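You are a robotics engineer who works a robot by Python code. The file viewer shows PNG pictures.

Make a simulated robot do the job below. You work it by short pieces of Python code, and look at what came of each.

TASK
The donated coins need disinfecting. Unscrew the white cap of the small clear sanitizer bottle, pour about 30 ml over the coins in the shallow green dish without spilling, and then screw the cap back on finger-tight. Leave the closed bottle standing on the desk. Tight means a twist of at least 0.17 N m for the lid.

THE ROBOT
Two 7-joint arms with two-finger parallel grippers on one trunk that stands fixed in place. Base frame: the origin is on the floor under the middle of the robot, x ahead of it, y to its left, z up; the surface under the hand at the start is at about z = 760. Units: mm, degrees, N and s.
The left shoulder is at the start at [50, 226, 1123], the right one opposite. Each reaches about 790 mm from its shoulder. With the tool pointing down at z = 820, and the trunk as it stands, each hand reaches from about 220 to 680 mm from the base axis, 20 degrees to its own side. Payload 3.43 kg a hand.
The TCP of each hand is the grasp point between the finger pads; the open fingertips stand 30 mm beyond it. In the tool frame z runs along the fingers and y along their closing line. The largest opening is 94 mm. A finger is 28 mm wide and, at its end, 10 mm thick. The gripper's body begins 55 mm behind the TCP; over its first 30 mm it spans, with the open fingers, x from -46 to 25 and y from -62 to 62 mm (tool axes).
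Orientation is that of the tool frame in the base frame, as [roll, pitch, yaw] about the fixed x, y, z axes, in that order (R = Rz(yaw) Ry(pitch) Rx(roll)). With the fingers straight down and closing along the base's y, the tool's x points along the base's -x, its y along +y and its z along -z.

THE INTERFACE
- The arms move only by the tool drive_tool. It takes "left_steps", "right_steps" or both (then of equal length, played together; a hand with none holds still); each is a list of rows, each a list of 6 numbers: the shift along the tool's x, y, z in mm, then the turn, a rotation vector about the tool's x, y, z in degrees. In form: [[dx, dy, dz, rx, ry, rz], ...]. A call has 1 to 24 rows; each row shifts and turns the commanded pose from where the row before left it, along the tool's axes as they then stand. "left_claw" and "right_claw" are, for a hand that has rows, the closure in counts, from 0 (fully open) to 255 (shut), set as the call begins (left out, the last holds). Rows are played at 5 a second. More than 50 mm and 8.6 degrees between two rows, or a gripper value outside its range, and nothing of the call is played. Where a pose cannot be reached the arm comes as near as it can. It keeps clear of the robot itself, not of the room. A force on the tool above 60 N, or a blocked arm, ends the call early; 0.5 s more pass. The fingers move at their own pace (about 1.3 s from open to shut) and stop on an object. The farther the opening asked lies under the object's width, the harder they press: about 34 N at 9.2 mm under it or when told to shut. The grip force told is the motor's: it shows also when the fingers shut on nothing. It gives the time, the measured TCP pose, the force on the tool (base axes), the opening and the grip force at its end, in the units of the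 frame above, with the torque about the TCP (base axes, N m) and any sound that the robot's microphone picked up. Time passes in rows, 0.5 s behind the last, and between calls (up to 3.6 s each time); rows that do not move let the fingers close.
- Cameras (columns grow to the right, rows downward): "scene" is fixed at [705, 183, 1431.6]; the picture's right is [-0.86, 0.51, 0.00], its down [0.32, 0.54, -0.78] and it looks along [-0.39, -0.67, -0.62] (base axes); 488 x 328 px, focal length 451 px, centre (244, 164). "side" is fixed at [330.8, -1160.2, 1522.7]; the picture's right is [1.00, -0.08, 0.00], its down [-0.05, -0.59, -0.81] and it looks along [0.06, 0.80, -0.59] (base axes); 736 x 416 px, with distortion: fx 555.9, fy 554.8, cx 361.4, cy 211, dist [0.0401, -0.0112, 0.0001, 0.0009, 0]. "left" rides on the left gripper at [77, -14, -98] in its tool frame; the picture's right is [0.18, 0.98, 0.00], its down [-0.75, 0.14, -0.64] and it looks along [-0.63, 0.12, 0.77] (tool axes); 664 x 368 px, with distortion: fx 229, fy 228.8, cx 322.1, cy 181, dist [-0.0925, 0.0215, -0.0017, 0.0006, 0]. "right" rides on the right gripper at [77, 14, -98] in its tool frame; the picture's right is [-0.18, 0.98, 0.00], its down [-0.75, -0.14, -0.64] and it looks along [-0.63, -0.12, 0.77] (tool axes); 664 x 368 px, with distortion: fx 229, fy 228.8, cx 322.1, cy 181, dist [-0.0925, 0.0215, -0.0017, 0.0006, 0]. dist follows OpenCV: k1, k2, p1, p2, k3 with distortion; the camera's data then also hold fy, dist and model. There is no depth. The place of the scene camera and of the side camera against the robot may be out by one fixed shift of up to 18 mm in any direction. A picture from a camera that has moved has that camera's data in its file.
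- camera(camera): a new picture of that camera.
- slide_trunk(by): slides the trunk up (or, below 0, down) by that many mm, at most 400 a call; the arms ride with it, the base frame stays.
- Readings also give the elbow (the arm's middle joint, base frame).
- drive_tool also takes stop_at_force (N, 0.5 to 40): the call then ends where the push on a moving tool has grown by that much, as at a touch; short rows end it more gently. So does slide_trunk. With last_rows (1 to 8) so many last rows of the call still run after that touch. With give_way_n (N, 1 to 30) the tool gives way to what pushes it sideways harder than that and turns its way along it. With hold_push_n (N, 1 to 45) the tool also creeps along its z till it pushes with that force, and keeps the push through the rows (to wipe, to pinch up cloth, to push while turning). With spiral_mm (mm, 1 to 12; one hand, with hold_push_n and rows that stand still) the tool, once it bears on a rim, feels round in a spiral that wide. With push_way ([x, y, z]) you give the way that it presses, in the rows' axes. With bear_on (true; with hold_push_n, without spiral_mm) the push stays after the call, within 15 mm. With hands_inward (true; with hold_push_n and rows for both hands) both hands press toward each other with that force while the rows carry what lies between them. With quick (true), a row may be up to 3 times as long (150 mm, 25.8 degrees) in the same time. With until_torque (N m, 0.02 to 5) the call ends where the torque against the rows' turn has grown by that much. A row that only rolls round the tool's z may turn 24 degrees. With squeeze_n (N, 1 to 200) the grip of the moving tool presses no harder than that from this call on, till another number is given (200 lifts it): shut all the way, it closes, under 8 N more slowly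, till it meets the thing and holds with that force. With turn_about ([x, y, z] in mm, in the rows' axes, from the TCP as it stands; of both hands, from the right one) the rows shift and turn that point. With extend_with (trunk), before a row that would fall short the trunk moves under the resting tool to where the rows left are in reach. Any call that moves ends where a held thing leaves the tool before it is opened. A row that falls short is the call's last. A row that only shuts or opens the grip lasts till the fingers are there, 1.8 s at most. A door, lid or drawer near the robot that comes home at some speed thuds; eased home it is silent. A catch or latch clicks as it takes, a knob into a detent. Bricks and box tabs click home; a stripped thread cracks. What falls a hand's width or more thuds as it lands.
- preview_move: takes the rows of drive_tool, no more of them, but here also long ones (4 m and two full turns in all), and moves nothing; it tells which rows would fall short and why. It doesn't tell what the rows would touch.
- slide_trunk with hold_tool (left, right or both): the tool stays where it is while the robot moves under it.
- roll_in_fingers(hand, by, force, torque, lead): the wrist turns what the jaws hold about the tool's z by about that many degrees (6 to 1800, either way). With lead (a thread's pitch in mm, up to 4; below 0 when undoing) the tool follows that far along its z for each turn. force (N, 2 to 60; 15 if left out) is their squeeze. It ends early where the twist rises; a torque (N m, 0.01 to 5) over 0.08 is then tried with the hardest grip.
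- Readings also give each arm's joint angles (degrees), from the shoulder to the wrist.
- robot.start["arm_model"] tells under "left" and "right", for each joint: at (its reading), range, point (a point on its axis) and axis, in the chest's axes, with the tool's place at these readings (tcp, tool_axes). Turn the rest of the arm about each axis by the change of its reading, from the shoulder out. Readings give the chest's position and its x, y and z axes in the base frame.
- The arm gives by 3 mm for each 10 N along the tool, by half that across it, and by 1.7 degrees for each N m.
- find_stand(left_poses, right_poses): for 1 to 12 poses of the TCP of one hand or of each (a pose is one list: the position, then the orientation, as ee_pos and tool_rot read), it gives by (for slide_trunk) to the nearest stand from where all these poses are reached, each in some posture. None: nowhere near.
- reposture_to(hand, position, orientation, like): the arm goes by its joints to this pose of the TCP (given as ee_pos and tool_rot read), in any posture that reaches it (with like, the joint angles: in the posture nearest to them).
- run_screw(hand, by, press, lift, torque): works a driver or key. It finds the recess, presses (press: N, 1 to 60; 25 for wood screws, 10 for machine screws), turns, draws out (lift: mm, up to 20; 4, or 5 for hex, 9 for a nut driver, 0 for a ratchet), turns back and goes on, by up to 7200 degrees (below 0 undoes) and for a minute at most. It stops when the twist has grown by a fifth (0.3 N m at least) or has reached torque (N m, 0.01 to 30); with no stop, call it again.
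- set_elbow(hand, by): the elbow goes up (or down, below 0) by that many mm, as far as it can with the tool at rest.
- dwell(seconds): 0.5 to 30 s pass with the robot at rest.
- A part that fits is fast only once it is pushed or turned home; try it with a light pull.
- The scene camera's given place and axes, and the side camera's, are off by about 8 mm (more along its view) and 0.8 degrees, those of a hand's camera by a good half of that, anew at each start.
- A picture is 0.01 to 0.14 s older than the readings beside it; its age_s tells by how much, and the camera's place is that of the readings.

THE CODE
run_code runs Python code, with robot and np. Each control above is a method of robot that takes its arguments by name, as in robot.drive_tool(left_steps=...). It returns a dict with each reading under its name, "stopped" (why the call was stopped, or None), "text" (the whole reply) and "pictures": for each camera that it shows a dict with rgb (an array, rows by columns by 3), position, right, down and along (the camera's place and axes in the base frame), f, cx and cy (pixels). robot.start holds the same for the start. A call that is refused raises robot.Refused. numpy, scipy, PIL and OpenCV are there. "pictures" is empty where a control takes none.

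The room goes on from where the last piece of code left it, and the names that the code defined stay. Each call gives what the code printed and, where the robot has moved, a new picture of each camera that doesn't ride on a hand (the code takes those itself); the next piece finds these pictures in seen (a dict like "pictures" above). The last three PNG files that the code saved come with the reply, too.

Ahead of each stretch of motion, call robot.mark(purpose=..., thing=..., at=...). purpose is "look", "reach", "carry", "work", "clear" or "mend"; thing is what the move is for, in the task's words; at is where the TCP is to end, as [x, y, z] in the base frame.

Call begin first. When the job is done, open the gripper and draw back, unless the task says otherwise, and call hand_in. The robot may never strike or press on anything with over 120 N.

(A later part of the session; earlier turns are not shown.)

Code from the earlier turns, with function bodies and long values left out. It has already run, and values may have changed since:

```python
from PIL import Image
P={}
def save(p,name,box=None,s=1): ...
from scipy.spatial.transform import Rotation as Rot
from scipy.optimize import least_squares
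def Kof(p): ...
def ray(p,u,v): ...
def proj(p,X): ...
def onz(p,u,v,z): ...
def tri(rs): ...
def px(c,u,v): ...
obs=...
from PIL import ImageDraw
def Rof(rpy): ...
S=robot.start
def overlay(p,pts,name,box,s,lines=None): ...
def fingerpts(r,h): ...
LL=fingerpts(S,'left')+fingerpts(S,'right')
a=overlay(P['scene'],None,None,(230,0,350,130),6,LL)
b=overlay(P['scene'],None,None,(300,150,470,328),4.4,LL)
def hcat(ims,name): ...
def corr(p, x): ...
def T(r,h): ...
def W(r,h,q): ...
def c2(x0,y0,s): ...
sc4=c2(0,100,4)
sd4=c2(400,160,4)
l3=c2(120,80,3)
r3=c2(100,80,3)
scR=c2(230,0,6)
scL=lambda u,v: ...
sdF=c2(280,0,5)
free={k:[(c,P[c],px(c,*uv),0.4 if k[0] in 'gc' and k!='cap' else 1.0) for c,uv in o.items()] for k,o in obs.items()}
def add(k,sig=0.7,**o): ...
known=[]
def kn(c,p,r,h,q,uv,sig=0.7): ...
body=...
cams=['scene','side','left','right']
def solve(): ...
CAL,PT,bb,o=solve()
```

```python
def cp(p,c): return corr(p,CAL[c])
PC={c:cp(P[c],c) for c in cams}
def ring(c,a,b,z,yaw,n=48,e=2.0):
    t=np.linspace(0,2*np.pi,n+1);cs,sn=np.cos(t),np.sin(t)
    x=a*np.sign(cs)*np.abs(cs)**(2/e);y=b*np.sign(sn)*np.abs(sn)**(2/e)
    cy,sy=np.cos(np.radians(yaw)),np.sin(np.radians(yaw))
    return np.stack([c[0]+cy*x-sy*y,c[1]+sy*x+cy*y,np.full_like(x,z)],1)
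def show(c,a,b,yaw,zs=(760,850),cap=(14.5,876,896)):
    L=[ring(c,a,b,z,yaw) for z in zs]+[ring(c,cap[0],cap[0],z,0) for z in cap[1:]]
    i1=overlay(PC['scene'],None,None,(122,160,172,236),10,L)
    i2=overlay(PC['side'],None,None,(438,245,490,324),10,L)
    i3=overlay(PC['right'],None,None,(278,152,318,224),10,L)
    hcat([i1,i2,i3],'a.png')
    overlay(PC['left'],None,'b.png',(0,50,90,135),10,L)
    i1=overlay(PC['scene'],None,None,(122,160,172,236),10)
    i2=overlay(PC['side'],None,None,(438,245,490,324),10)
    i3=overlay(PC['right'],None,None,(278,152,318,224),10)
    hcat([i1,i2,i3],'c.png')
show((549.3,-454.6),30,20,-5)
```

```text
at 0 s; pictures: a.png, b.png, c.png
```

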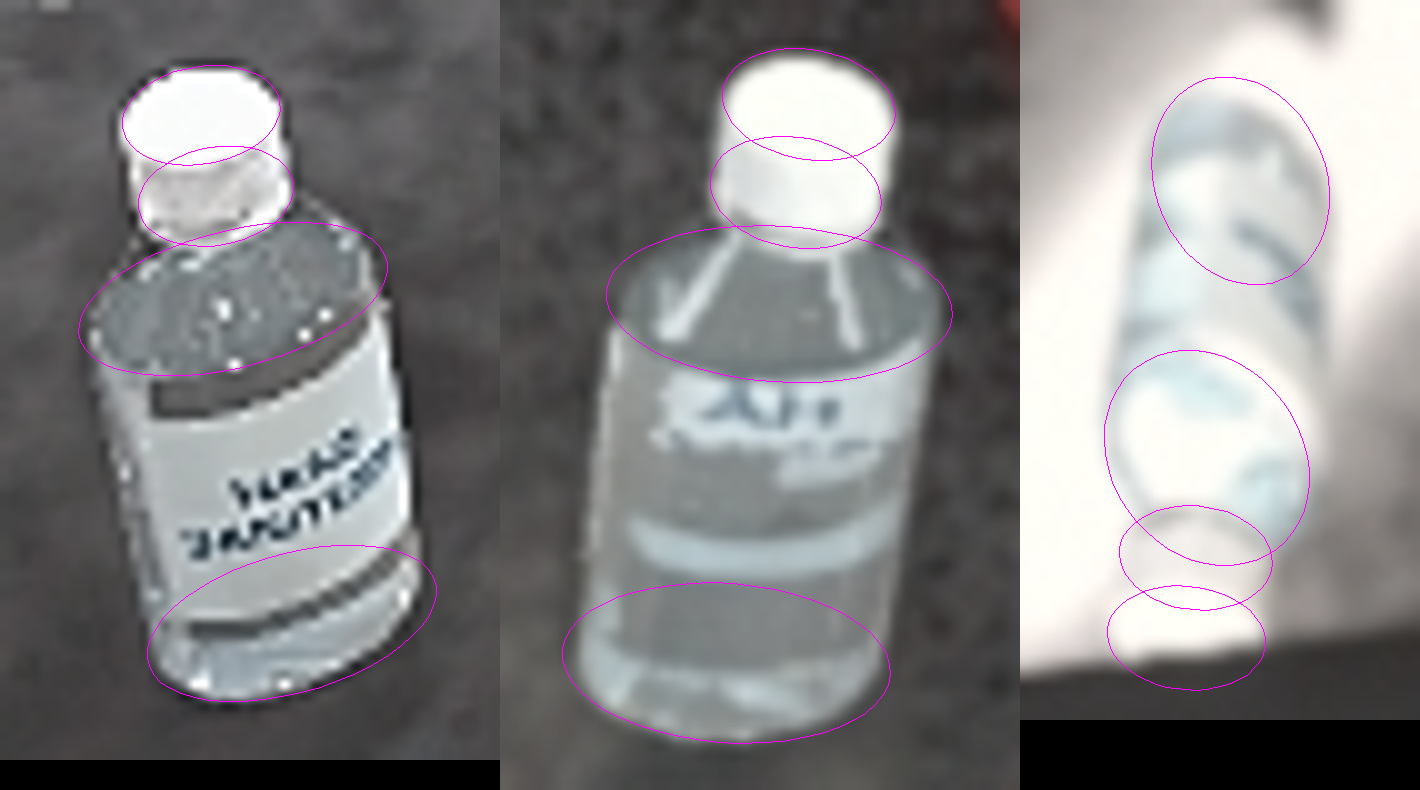

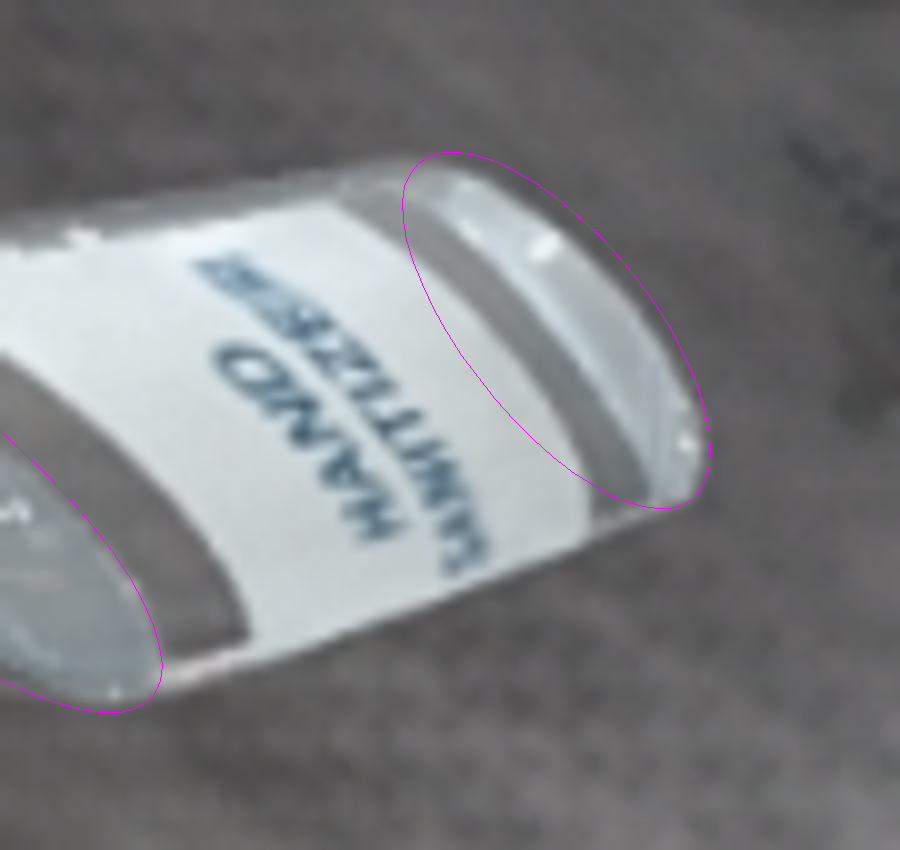

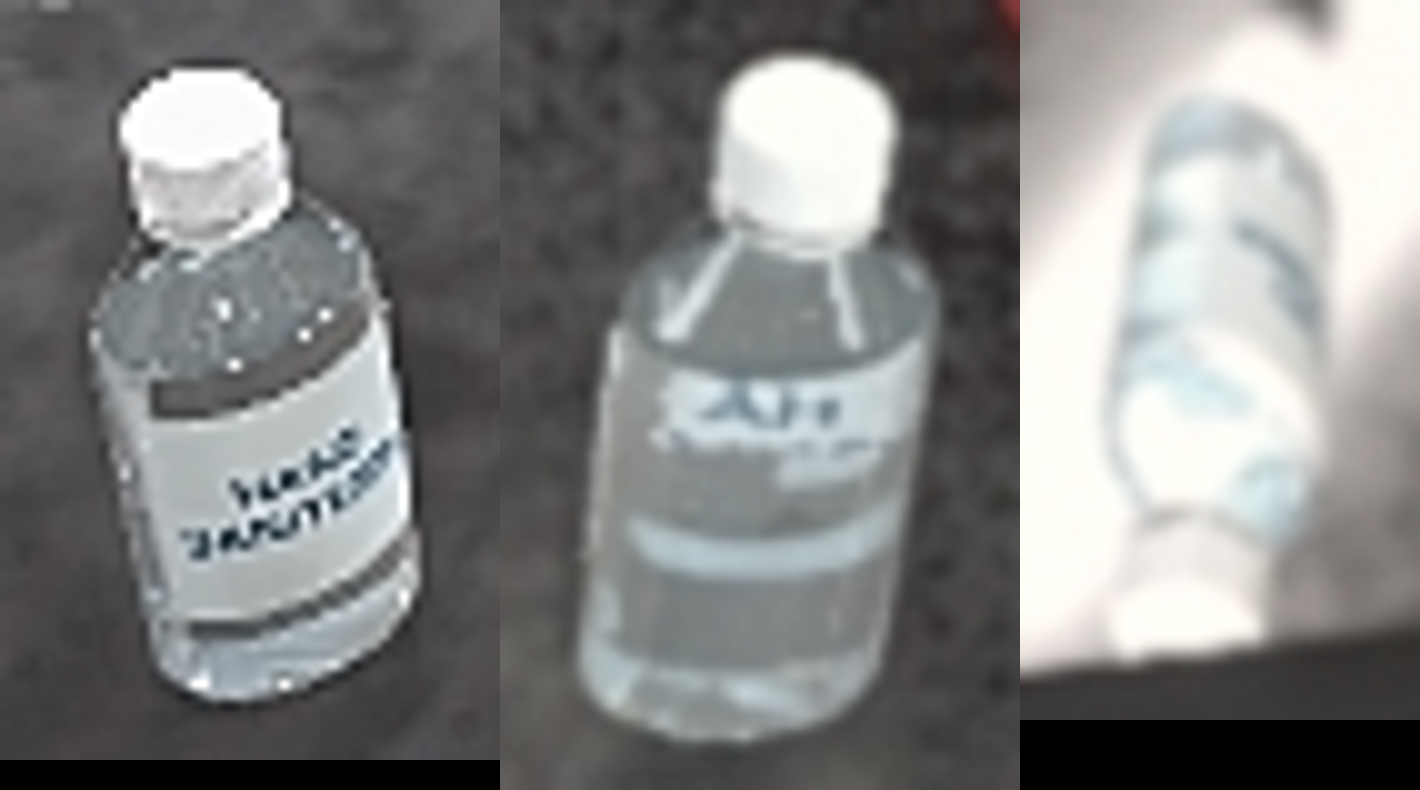

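```python
sil=[]
def addsil(p,f,pts,w=1):
    for uv in pts:
        o,d=ray(p,*f(*uv)); sil.append((o,d,w))
addsil(PC['scene'],c2(122,160,10),[(92,350),(146,660),(378,290),(421,560)])
addsil(PC['side'],c2(438-50,245,10),[(612,330),(580,650),(938,320),(886,650)])
addsil(PC['right'],c2(278-102,152,10),[(1148,150),(1108,400),(1333,220),(1325,400)])
addsil(PC['left'],c2(0,50,10),[(0,218),(370,163),(170,692),(590,540)])
def fitsil(x0=(549,-455,28,20,-5)):
    def res(x):
        r=[]
        for o,d,w in sil:
            n=np.array([-d[1],d[0]]);n/=np.linalg.norm(n)
            dist=abs(n@(x[:2]-o[:2]));y=np.radians(x[4])
            r.append(w*(dist-np.hypot(x[2]*(n@[np.cos(y),np.sin(y)]),x[3]*(n@[-np.sin(y),np.cos(y)]))))
        return r
    o=least_squares(res,x0);return o.x,o.fun
x,f=fitsil();print(x,f)
show(x[:2],x[2],x[3],x[4],zs=(760,851))
```

```text
[ 549.49 -454.6    28.9    19.93    5.9 ] [-0.31  1.77 -0.53 -0.18  0.28 -1.1  -0.48  0.28 -0.16 -0.9   0.06  1.04
  1.26  0.7  -1.03 -0.71]
at 0 s; pictures: a.png, b.png, c.png
```

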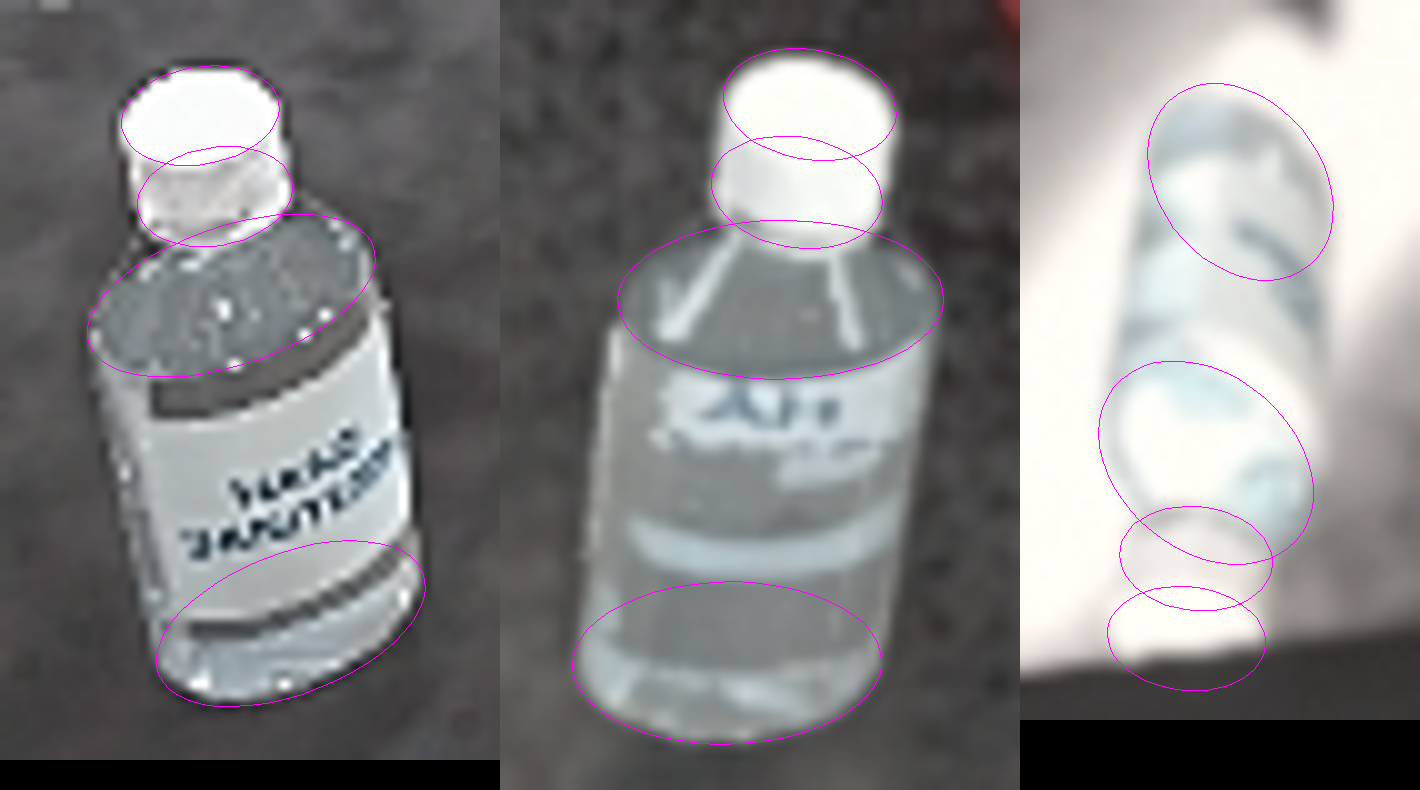

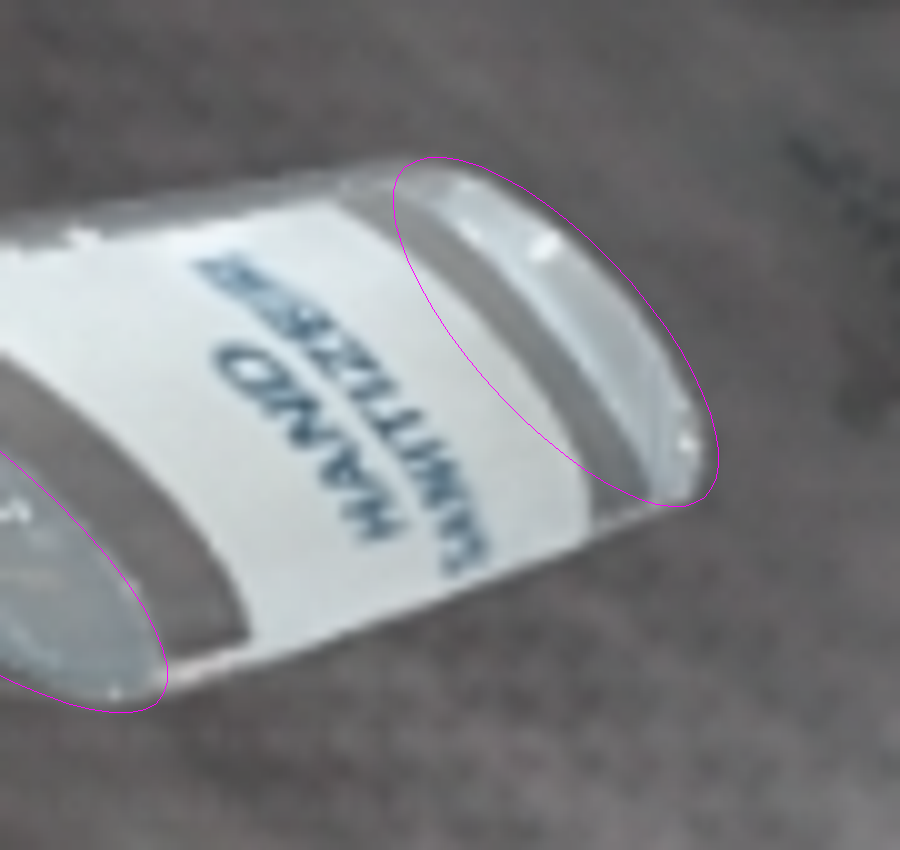

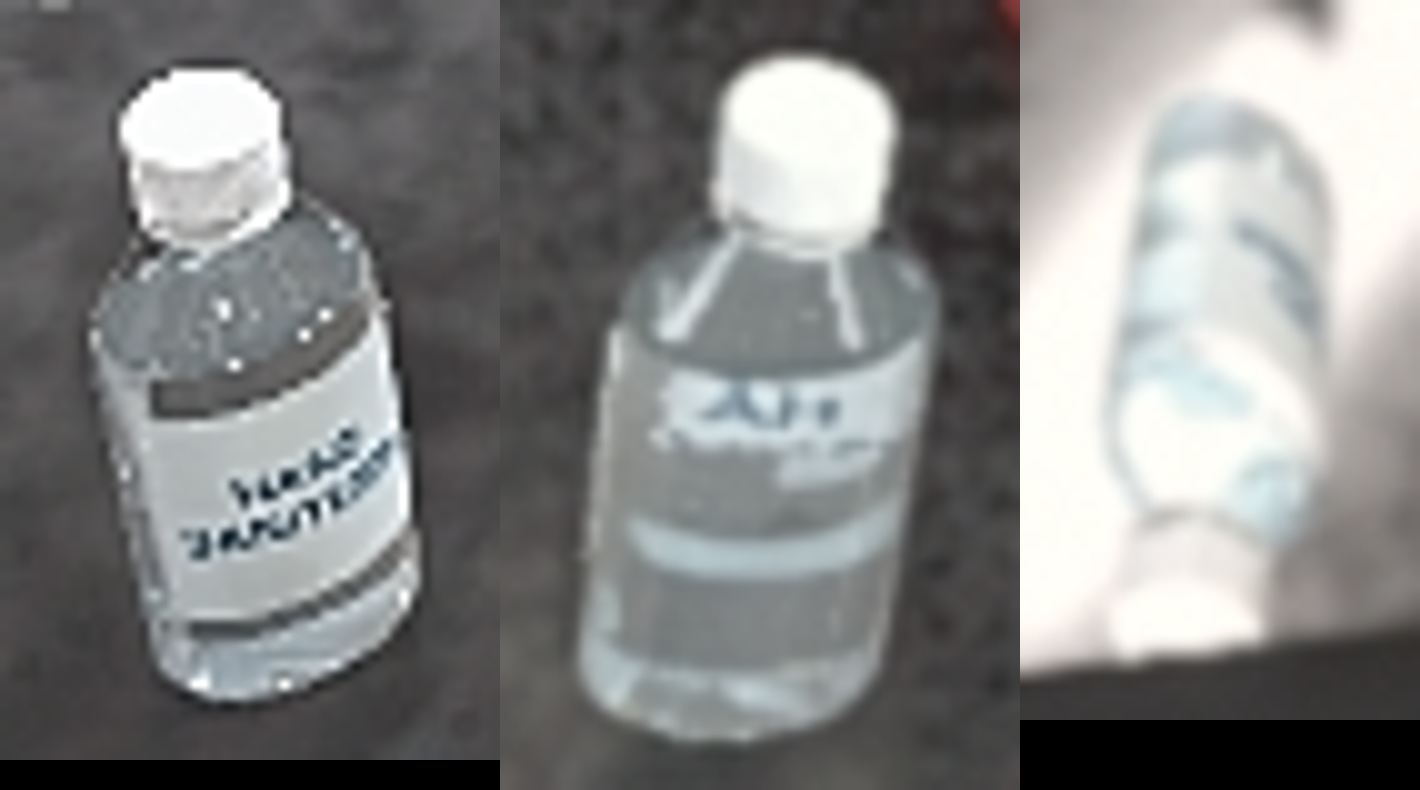

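```python
from scipy.spatial.transform import Slerp
def RV(v): return Rot.from_rotvec(np.radians(np.array(v,float))).as_matrix()
def Rz(a): return RV([0,0,a])
def rpy(R): return Rot.from_matrix(R).as_euler('xyz',degrees=True)
def Rside(psi,t):
    p,t=np.radians(psi),np.radians(t)
    z=np.array([np.cos(t)*np.cos(p),np.cos(t)*np.sin(p),-np.sin(t)]);x=np.array([np.sin(t)*np.cos(p),np.sin(t)*np.sin(p),np.cos(t)])
    return np.stack([x,np.cross(z,x),z],1)
def Rdown(yaw): # tool x (camera side) points to azimuth yaw
    y=np.radians(yaw);x=np.array([np.cos(y),np.sin(y),0]);z=np.array([0,0,-1.]);return np.stack([x,np.cross(z,x),z],1)
def rows_from(poses):
    out=[]
    for (R0,p0),(R1,p1) in zip(poses[:-1],poses[1:]):
        out.append([float(v) for v in list(R0.T@(p1-p0))+list(np.degrees(Rot.from_matrix(R0.T@R1).as_rotvec()))])
    return out
def lims(rows):
    a=np.array(rows);return len(rows),round(np.linalg.norm(a[:,:3],axis=1).max(),1),round(np.linalg.norm(a[:,3:],axis=1).max(),2)
AM=S['arm_model']
def fk(h,q,chest=np.array([0.5,0.3,1122.1])):
    m=AM[h];R=np.eye(3);t=np.zeros(3);pts=[]
    for i in range(7):
        p=np.array(m['point'][i]);a=np.array(m['axis'][i]);a=a/np.linalg.norm(a)
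        pts.append(R@p+t+chest)
        Ri=RV(a*(q[i]-m['at'][i]))
        t=t+R@(p-Ri@p);R=R@Ri
    return R@np.array(m['tool_axes']).T,R@np.array(m['tcp'])+t+chest,np.array(pts)
def ik(h,R,p,q0,w=0.02,elbow=None):
    lo,hi=np.array(AM[h]['range']).T
    def res(q):
        Rq,pq,pts=fk(h,q)
        r=list(pq-p)+list(3*np.degrees(Rot.from_matrix(R.T@Rq).as_rotvec()))+list(w*(q-q0))
        if elbow is not None: r.append(0.3*(pts[3][2]-elbow))
        return r
    o=least_squares(res,np.clip(q0,lo+1,hi-1),bounds=(lo,hi));return o.x,np.linalg.norm(o.fun[:6])
BOT=np.array([549.5,-454.6]);PSI=6;TILT=9
Rg=Rside(PSI,TILT);pg=np.array([*BOT,822.])
R0,p0=T(S,'right')
# start = tool down with camera at azimuth 180; blend yaw of camera and pitch
def approach(n,pend,sgn):
    out=[]
    for s in np.linspace(0,1,n+1):
        Rr=Rside(PSI*s,90+(TILT-90)*s)@Rz(sgn*180*(1-s))
        out.append((Rr,p0+(pend-p0)*s))
    out[0]=(R0,p0);return out
ppre=pg-Rg[:,2]*110+np.array([0,0,15])
for sgn in(1,-1):
    ps=approach(24,ppre,sgn);rows=rows_from(ps);print(sgn,lims(rows))
    print(robot.preview_move(right_steps=rows)['text'])
    q=np.array(S['right_joint angles'])
    for i,(R,p) in enumerate(ps):
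        q,e=ik('right',R,p,q)
        if i%6==0: print(i,q.round(0),round(e,1),fk('right',q)[2][3].round(0))
r=robot.camera(camera='right');print(r['text'])
```

```text
1 (24, np.float64(11.4), np.float64(8.55))
right hand would fall short: row 4, 5, 6, 7, 8, 9, 10, 11, 12, 13, 14, 15, 16, 17, 18, 19, 20, 21, 22, 23, 24 (row 4: joint 7 at its end (1 is at the shoulder); short by 4.0 mm and 3.0 degrees; another posture of the arm reaches the last pose; with extend_with the robot looks for a place from which the rows are in reach)
0 [  -3.  105.   24.  120.  -66.  100. -144.] 0.0 [  73. -517. 1207.]
6 [ -66.   89.   83.  135.  -98.   93. -172.] 46.1 [  65. -529. 1126.]
12 [   0.  136.  -36.  131. -164.    6. -163.] 0.0 [  65. -446. 1332.]
18 [ -32.  147.  -14.  129. -164.   38. -172.] 98.7 [ 201. -395. 1325.]
24 [ -66.  147.   -1.  118. -164.   86. -172.] 172.2 [ 291. -391. 1207.]
-1 (24, np.float64(11.4), np.float64(8.18))
every row is in reach
0 [  -3.  105.   24.  120.  -66.  100. -144.] 0.0 [  73. -517. 1207.]
6 [  -2.   74.   29.  129.  -98.  103. -105.] 0.0 [  65. -520. 1048.]
12 [ -11.   47.   36.  131. -122.   91.  -82.] 0.0 [  30. -455.  924.]
18 [  -9.   20.   41.  122. -127.   71.  -69.] 0.0 [  23. -344.  843.]
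24 [  -0.    6.   49.  102. -107.   59.  -65.] 0.0 [  63. -270.  821.]
taken
at 0 s; pictures: scene, side
```

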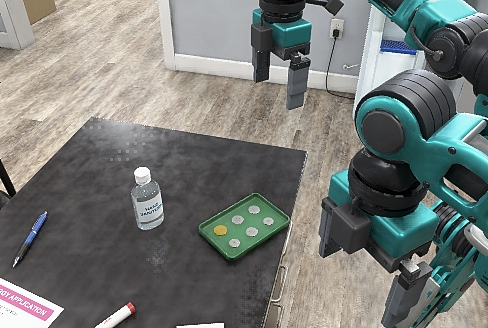

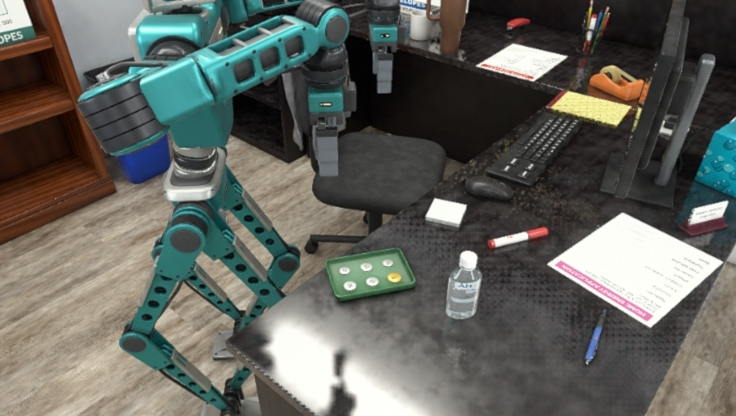

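```python
CMD={'left':T(S,'left'),'right':T(S,'right')}
def brief(r):
    print('stopped:',r['stopped'])
    print('\n'.join(l for l in r['text'].split('\n') if not l.startswith(('chest axes','trunk'))))
def shot(c):
    p=robot.camera(camera=c)['pictures'][c];return cp(p,c)
robot.mark(purpose='reach',thing='sanitizer bottle',at=[float(v) for v in pg])
ps=approach(24,ppre,-1)
r=robot.drive_tool(right_steps=rows_from(ps),right_claw=0);CMD['right']=ps[-1]
brief(r);print(ppre,rpy(Rg))
r1=r;H1=shot('right');save(H1,'a.png',s=2)
L=[ring(BOT,28.9,19.9,z,6) for z in (760,851)]+[ring(BOT,14.5,14.5,z,0) for z in (876,896)]
overlay(H1,None,'b.png',(250,0,390,170),6,L)
```

```text
stopped: None
clock: 5.3
left_ee_pos: [441.8, -2.6, 1048.2]
left_tool_rot: [-180.0, 0.0, 180.0]
left_force: [-0.2, 0.6, 0.5]
left_ft_torque: [0.0, 0.03, 0.02]
left_width: 94.1
left_gripper_force: 0.0
left_joint angles: [97.5, 11.5, -78.2, 84.9, -83.7, 103.8, -105.1]
left_elbow: [349.4, 267.0, 1167.7]
right_ee_pos: [443.2, -466.9, 856.6]
right_tool_rot: [-179.5, -80.9, 5.5]
right_force: [-0.4, 0.2, 0.5]
right_ft_torque: [0.03, -0.02, 0.04]
right_width: 94.0
right_gripper_force: 0.0
right_joint angles: [-0.3, 6.2, 48.4, 102.0, -107.2, 58.5, -64.4]
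right_elbow: [61.9, -272.5, 824.0]
right joints allow a turn about the tool's z of: [280.0, -110.0]
chest position: [0.4, 0.2, 1122.4]
[ 441.45 -465.96  854.21] [180. -81.   6.]
at 5 s; pictures: scene, side, a.png, b.png
```

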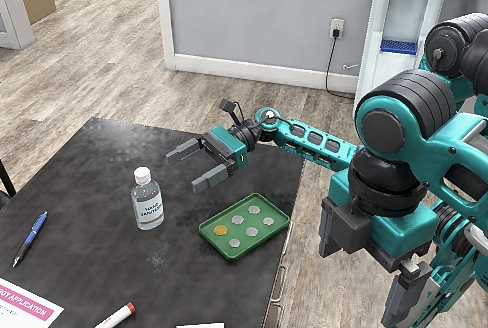

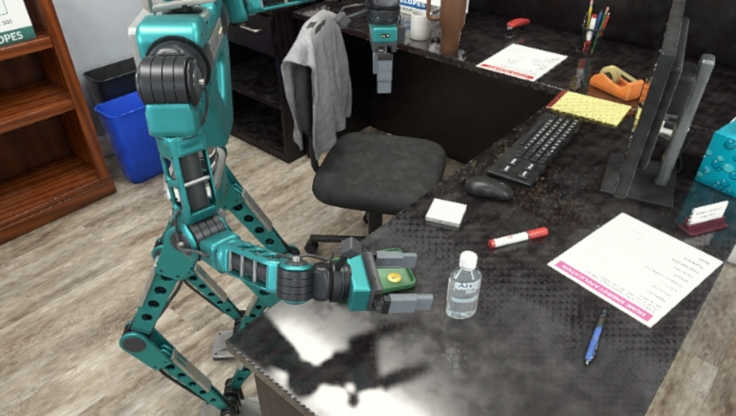

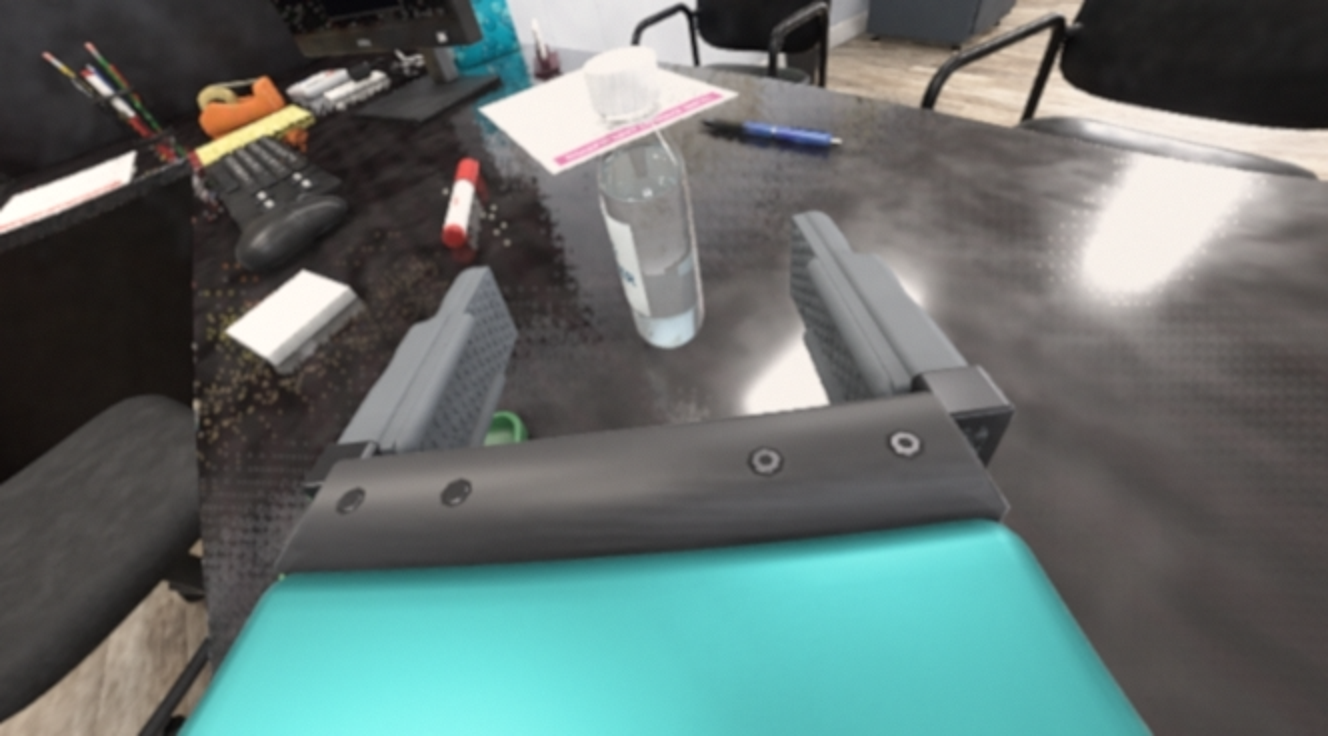

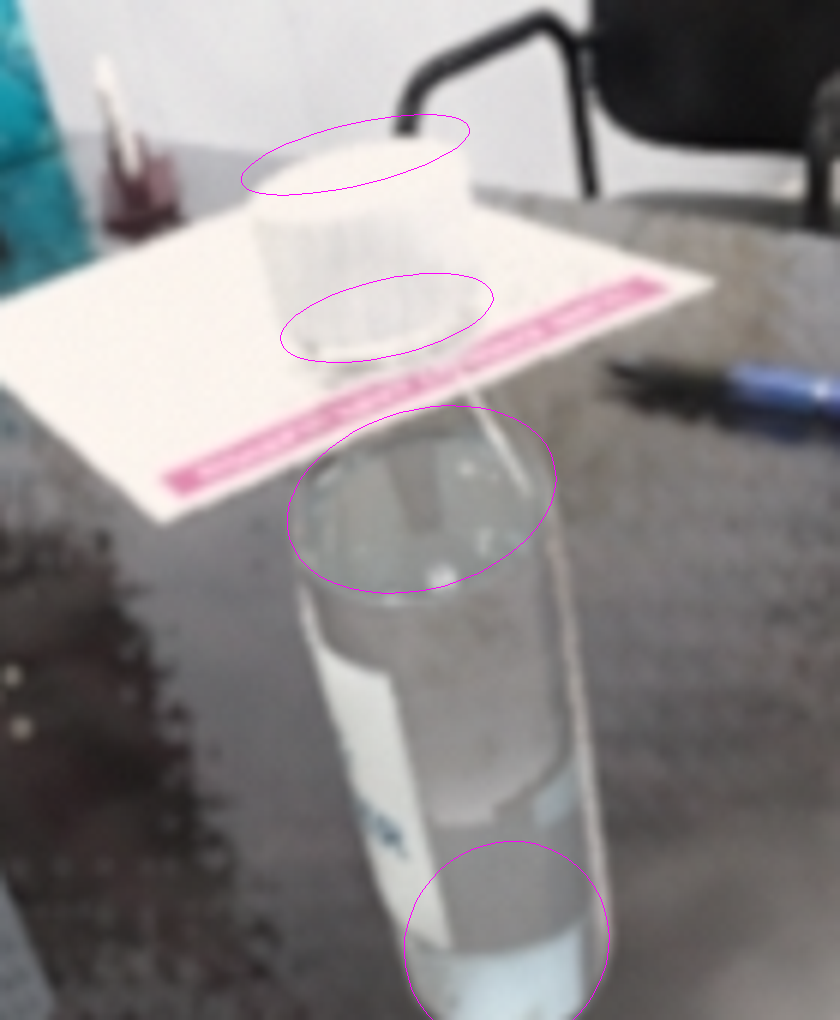

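```python
def rawshot(c,n=1):
    ps=[robot.camera(camera=c)['pictures'][c] for _ in range(n)]
    p=dict(ps[-1]);p['rgb']=np.mean([q['rgb'].astype(float) for q in ps],0).round().astype(np.uint8);return p
R1={c:rawshot(c,6) for c in ['right','scene','side']}
print(R1['right']['position'],H1['position'],W(r1,'right',(77,14,-98)))
overlay(cp(R1['right'],'right'),[PT[k] for k in ['paper','marker','pad1','pad2','pen1','pen2','cap','k1']],'a.png',(100,0,440,230),4)
a=overlay(cp(R1['scene'],'scene'),None,None,(120,110,260,240),6,fingerpts(r1,'right'))
b=overlay(cp(R1['side'],'side'),None,None,(370,235,490,330),7,fingerpts(r1,'right'))
hcat([a,b],'b.png')
save(R1['right'],'c.png',(280,10,370,185),7)
```

```text
[ 359.3 -489.4  946.8] [ 356.7  -488.28  942.68] [ 360.55 -489.78  948.11]
at 5 s; pictures: a.png, b.png, c.png
```

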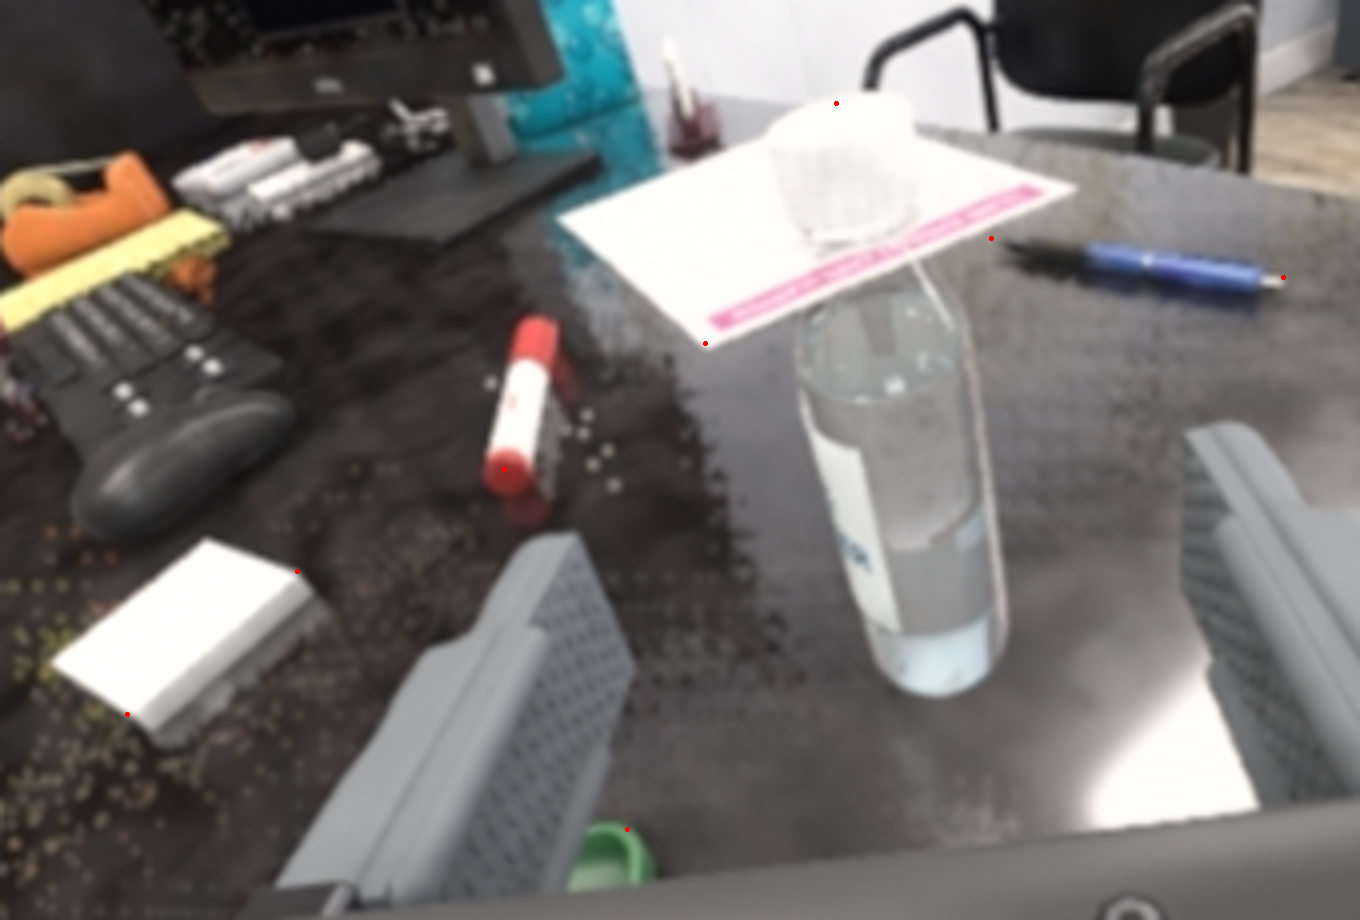

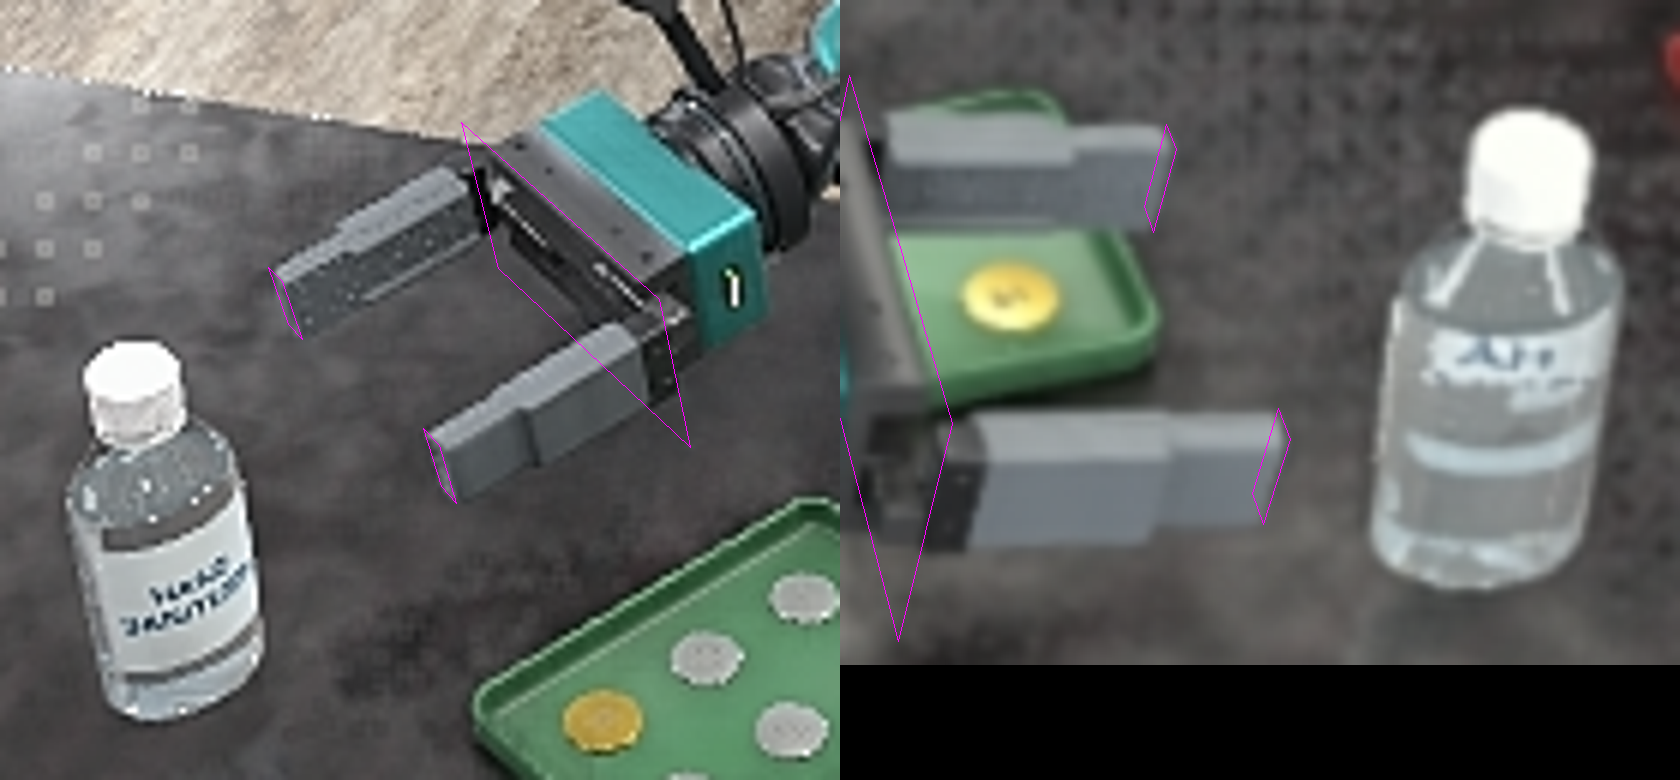

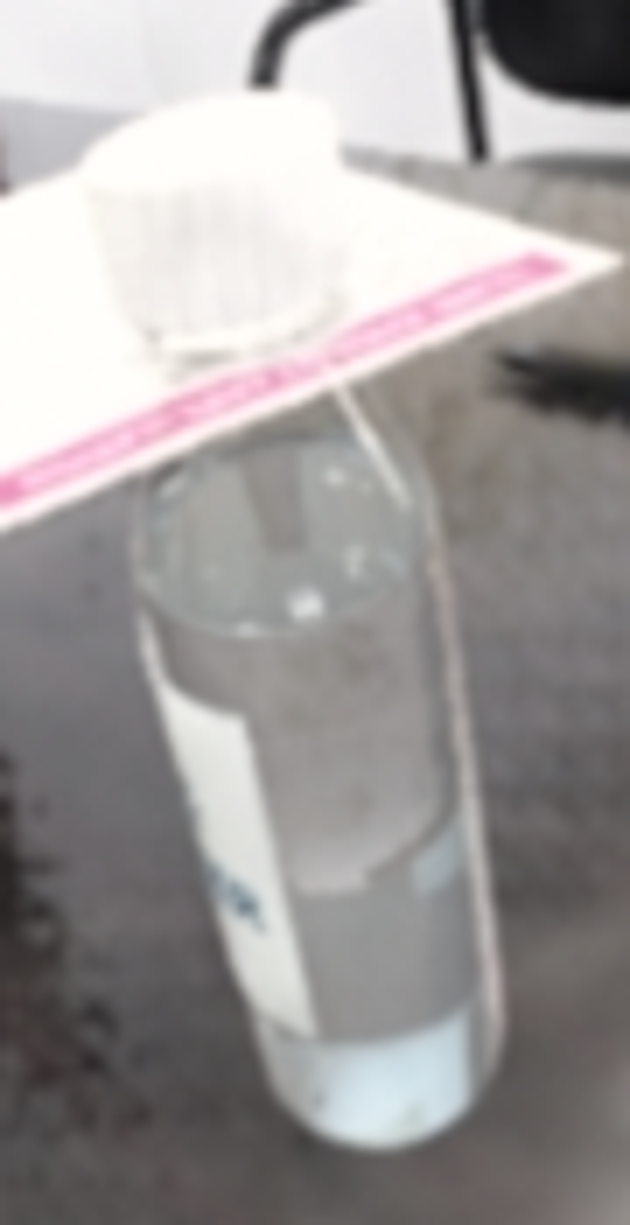

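```python
for s in (1,2,2):
    r=robot.dwell(seconds=s)
    p=robot.camera(camera='right')['pictures']['right']
    R,t=T(r,'right')
    print(r['clock'],r['right_ee_pos'],r['right_tool_rot'],r['right_force'],r['right_ft_torque'],r['left_force'],p['position'],R.T@(p['position']-t))
print(r['text'])
Rq,pq,_=fk('right',r['right_joint angles'],np.array(r['chest position']));print(pq,rpy(Rq))
```

```text
6.3 [443.2, -466.8, 856.7] [179.3, -80.9, 6.9] [-0.8, 0.3, 0.2] [-0.02, 0.02, -0.02] [0.8, -0.4, -1.2] [ 358.2 -488.4  947.6] [  76.     12.46 -100.12]
8.3 [443.2, -466.8, 856.7] [179.3, -80.9, 6.8] [-0.4, -0.6, -0.9] [0.0, 0.0, 0.01] [-0.3, -0.2, -0.8] [ 358.2 -488.4  947.6] [  76.     12.61 -100.1 ]
10.3 [443.2, -466.8, 856.7] [179.3, -80.9, 6.8] [-1.0, -0.7, 0.0] [-0.02, -0.01, 0.03] [0.6, -0.3, -0.7] [ 358.2 -488.4  947.7] [  76.1    12.61 -100.11]
clock: 10.3
left_ee_pos: [441.8, -2.6, 1048.2]
left_tool_rot: [-180.0, 0.0, 180.0]
left_force: [0.6, -0.3, -0.7]
left_mean force: [-0.06, -0.06, 0.02]
left_ft_torque: [0.0, -0.03, 0.01]
left_width: 94.1
left_gripper_force: 0.1
left_joint angles: [97.5, 11.5, -78.2, 84.9, -83.7, 103.8, -105.1]
left_elbow: [349.4, 267.0, 1167.7]
right_ee_pos: [443.2, -466.8, 856.7]
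right_tool_rot: [179.3, -80.9, 6.8]
right_force: [-1.0, -0.7, 0.0]
right_mean force: [-0.2, -0.09, -0.09]
right_ft_torque: [-0.02, -0.01, 0.03]
right_width: 94.0
right_gripper_force: 0.0
right_joint angles: [-0.4, 6.3, 48.3, 102.1, -107.4, 58.5, -64.4]
right_elbow: [61.0, -273.7, 822.7]
trunk travel left (down, up): [-150.0, 117.0]
chest position: [0.5, 0.3, 1122.4]
chest axes: [[1.0, 0.0, 0.0], [0.0, 1.0, 0.0], [0.0, 0.0, 1.0]]
[ 442.75 -465.54  856.15] [178.5  -80.85   7.55]
at 10 s; pictures: scene, side
```

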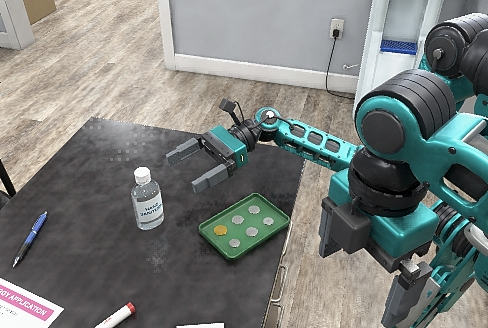

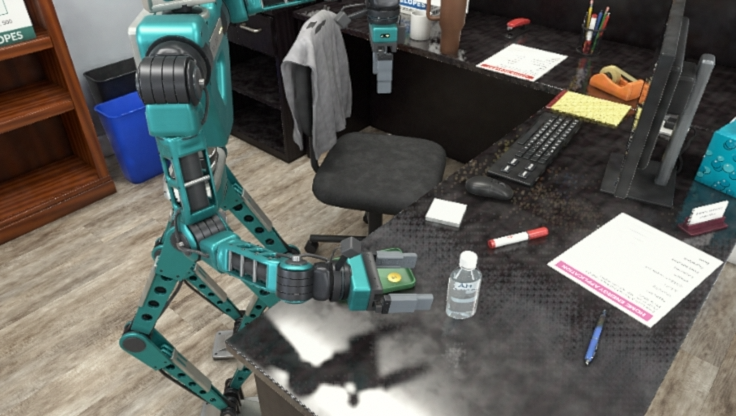

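```python
MOUNT={}
for h in('left','right'):
    sy=-1 if h=='left' else 1
    MOUNT[h]=(np.array([77,14.*sy,-98]),np.array([[-0.1841*sy,0.9829,0],[-0.7534,-0.1413*sy,-0.6423],[-0.6313,-0.1181*sy,0.7665]]))
def handcam(p,h,R,t):
    q=dict(p);q['position']=t+R@MOUNT[h][0];q['right'],q['down'],q['along']=[R@a for a in MOUNT[h][1]];return q
R,t=T(r,'right');t=np.array([442.5,-466.1,856.2])
Q1=handcam(R1['right'],'right',R,t)
print([ (Q1[k]-R1['right'][k]).round(4).tolist() for k in('right','down','along')])
f4=c2(100,0,4)
for k,uv,s in [('paper',(709,349),.7),('marker',(508,472),1.),('pad1',(131,716),1.),('pad2',(299,574),1.),('pen1',(1284,281),1.),('cap',(840,121),1.)]:
    free[k].append(('right',Q1,f4(*uv),s))
free['paper2']=[('right',Q1,f4(1077,187),.7),('side',P['side'],sd4(1003,671),.7)]
free['paper3']=[('right',Q1,f4(557,218),.7),('side',P['side'],sd4(892,209),.7)]
free['pad3']=[('right',Q1,f4(50,661),.7),('side',P['side'],sd4(139,153),.7)]
free['pad4']=[('right',Q1,f4(207,538),.7),('side',P['side'],sd4(268,180),.7)]
CAL,PT,bb,o=solve();print(CAL,np.sqrt(np.mean(o.fun**2)));print({k:PT[k].round(1).tolist() for k in PT})
PC={c:cp(P[c],c) for c in cams};Q1c=cp(Q1,'right')
sil=[]
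addsil(PC['scene'],c2(122,160,10),[(92,350),(146,660),(378,290),(421,560)])
addsil(PC['side'],c2(438-50,245,10),[(612,330),(580,650),(938,320),(886,650)])
addsil(PC['right'],c2(278-102,152,10),[(1148,150),(1108,400),(1333,220),(1325,400)])
addsil(PC['left'],c2(0,50,10),[(0,218),(370,163),(170,692),(590,540)])
f7=c2(280,10,7)
addsil(Q1c,f7,[(135,570),(258,1040),(442,530),(506,1020)],2)
xb,f=fitsil();print(xb,f)
def hit(p,uv,x,far=False,d=0):
    o,dd=ray(p,*uv);Rm=Rz(-x[4]);o2=Rm@(o-np.array([x[0],x[1],0]));d2=Rm@dd
    s=np.array([1/(x[2]+d),1/(x[3]+d)]);a=o2[:2]*s;b=d2[:2]*s
    A=b@b;B=a@b;Cc=a@a-1;tt=(-B+(1 if far else -1)*np.sqrt(max(B*B-A*Cc,0)))/A
    return o2+tt*d2
print('label',hit(Q1c,f7(245,715),xb),hit(Q1c,f7(318,1035),xb),hit(PC['scene'],c2(122,160,10)(155,420),xb),hit(PC['scene'],c2(122,160,10)(190,622),xb),hit(PC['left'],c2(0,50,10)(333,205),xb))
print('surface',hit(Q1c,f7(260,640),xb),hit(Q1c,f7(290,432),xb,True,-1),hit(PC['scene'],c2(122,160,10)(235,368),xb),hit(PC['side'],c2(438-50,245,10)(770,372),xb),hit(PC['left'],c2(0,50,10)(80,520),xb))
L=[ring(xb[:2],xb[2],xb[3],z,xb[4]) for z in (760,850)]+[ring(xb[:2],14.5,14.5,z,0) for z in (876,894)]
overlay(Q1c,None,'b.png',(280,10,370,185),7,L)
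```

```text
[[0.0001, -0.0005, 0.0027], [-0.0021, -0.0023, 0.0022], [-0.0024, -0.0019, -0.0026]]
{'scene': array([  4.19,   5.02, -16.31,  -0.36,  -0.11,  -0.46]), 'side': array([-12.38,   1.14,   0.11,  -0.14,  -0.47,  -0.15]), 'left': array([-1.72,  1.08,  0.22,  0.56,  0.33,  0.26]), 'right': array([-0.4 ,  4.85,  1.55, -0.29,  0.14, -0.33])} 0.47710957317964486
{'gold': [437.2, -361.2, 762.9], 'c2': [393.0, -369.5, 763.0], 'c3': [348.5, -377.9, 762.9], 'c4': [429.3, -317.7, 762.9], 'c5': [384.7, -326.3, 763.0], 'c6': [340.4, -334.5, 763.0], 'cap': [549.4, -454.3, 893.6], 'k1': [474.0, -383.0, 769.2], 'k2': [456.9, -283.6, 770.5], 'k3': [304.8, -311.8, 769.2], 'k4': [323.8, -412.5, 770.5], 'paper': [751.8, -337.9, 757.0], 'marker': [651.2, -277.4, 766.0], 'pad1': [529.5, -173.1, 765.9], 'pad2': [599.3, -206.3, 766.5], 'desk1': [125.8, -495.9, 756.8], 'desk2': [547.8, -911.2, 756.9], 'pen1': [731.4, -588.0, 764.0], 'pen2': [812.7, -471.0, 761.5], 'paper2': [877.7, -514.7, 757.6], 'paper3': [984.7, -174.0, 754.7], 'pad3': [563.7, -102.2, 765.5], 'pad4': [632.6, -136.0, 766.6]}
[ 549.48 -454.77   28.98   19.87    5.58] [-0.23  1.79 -0.7  -0.3  -0.01 -1.3  -0.21  0.47  0.45 -0.37 -0.35  0.68
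  1.29  0.77 -1.09 -0.8  -0.09  0.65 -1.55  0.94]
label [-26.95   7.32 839.18] [-26.92   7.37 785.55] [ 23.69  11.45 838.53] [ 24.46  10.66 782.85] [-27.4    6.48 783.86]
surface [-28.53   3.5  849.51] [ 27.97  -0.63 848.34] [  8.93  18.9  849.84] [ -8.07 -19.09 851.44] [ -1.14  19.86 849.5 ]
at 10 s; pictures: b.png
```

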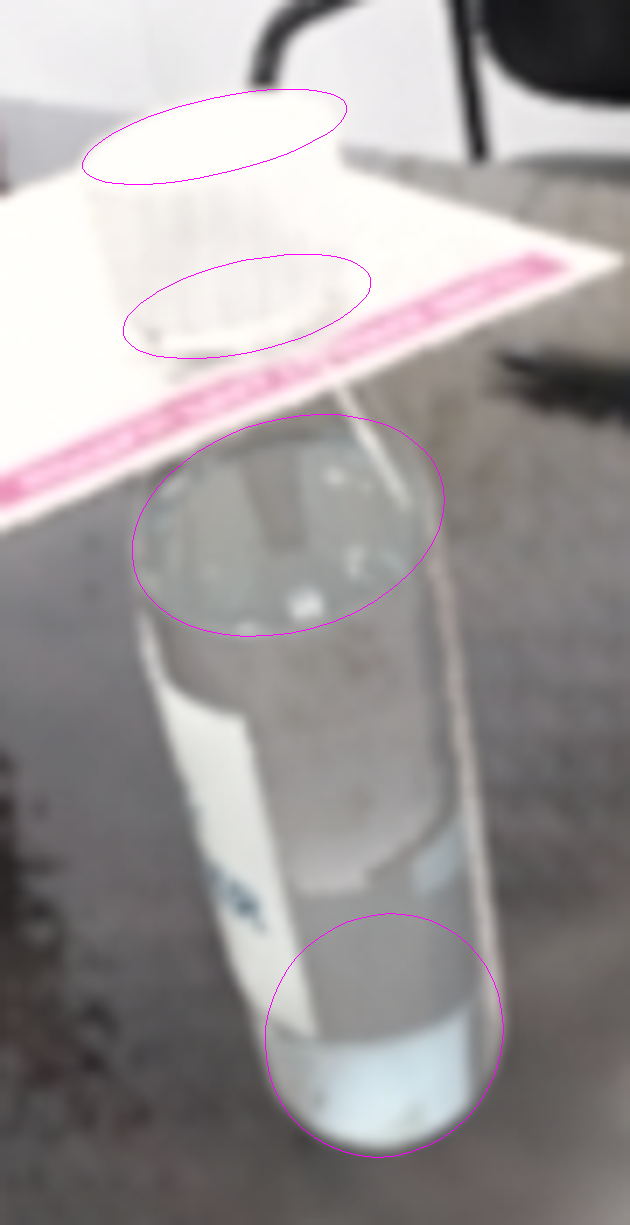

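```python
def ease(n):
    s=np.linspace(0,1,n+1);return 0.5*(s+ (s*s*(3-2*s)))
def line(a,b,n,e=True,bump=None):
    sl=Slerp([0,1],Rot.from_matrix([a[0],b[0]]));ss=ease(n) if e else np.linspace(0,1,n+1)
    return [(sl(s).as_matrix(),a[1]+(b[1]-a[1])*s+(0 if bump is None else np.array(bump)*4*s*(1-s))) for s in ss]
def go(h,ps,**kw):
    rows=rows_from(ps);r=robot.drive_tool(**{h+'_steps':rows},**kw);CMD[h]=ps[-1];return r
def cnt(w): return int(round(255*(1-w/94.)))
PSI=9;Rg=Rside(PSI,TILT);pg=np.array([549.0,-454.7,821.])
ps=line(CMD['right'],(Rg,pg),8,bump=(0,-1,-2))
print(robot.preview_move(right_steps=rows_from(ps))['text'])
r=go('right',ps,right_claw=cnt(68),stop_at_force=None) if False else go('right',ps,right_claw=cnt(68))
brief(r);r2=r
Q2=shot('right');save(Q2,'a.png',s=2)
L=[ring(xb[:2],xb[2],xb[3],z,9) for z in (760,850)]+[ring(xb[:2],14.5,14.5,z,0) for z in (876,894)]
overlay(Q2,None,'b.png',(220,0,440,240),4,L)
```

```text
every row is in reach
stopped: None
clock: 12.3
left_ee_pos: [441.9, -2.5, 1048.2]
left_tool_rot: [-180.0, 0.0, 180.0]
left_force: [-0.6, 0.1, 0.2]
left_ft_torque: [0.01, -0.01, 0.02]
left_width: 94.1
left_gripper_force: 0.0
left_joint angles: [97.5, 11.5, -78.2, 84.9, -83.7, 103.8, -105.1]
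left_elbow: [347.9, 267.4, 1166.0]
right_ee_pos: [548.9, -454.1, 820.6]
right_tool_rot: [179.7, -81.1, 9.1]
right_force: [-1.0, -0.9, 0.1]
right_ft_torque: [0.0, -0.02, 0.0]
right_width: 68.2
right_gripper_force: 0.1
right_joint angles: [14.7, 9.9, 39.5, 78.5, -108.5, 51.6, -74.9]
right_elbow: [137.9, -289.6, 838.2]
right joints allow a turn about the tool's z of: [280.0, -100.0]
chest position: [0.5, 0.3, 1122.2]
at 12 s; pictures: scene, side, a.png, b.png
```

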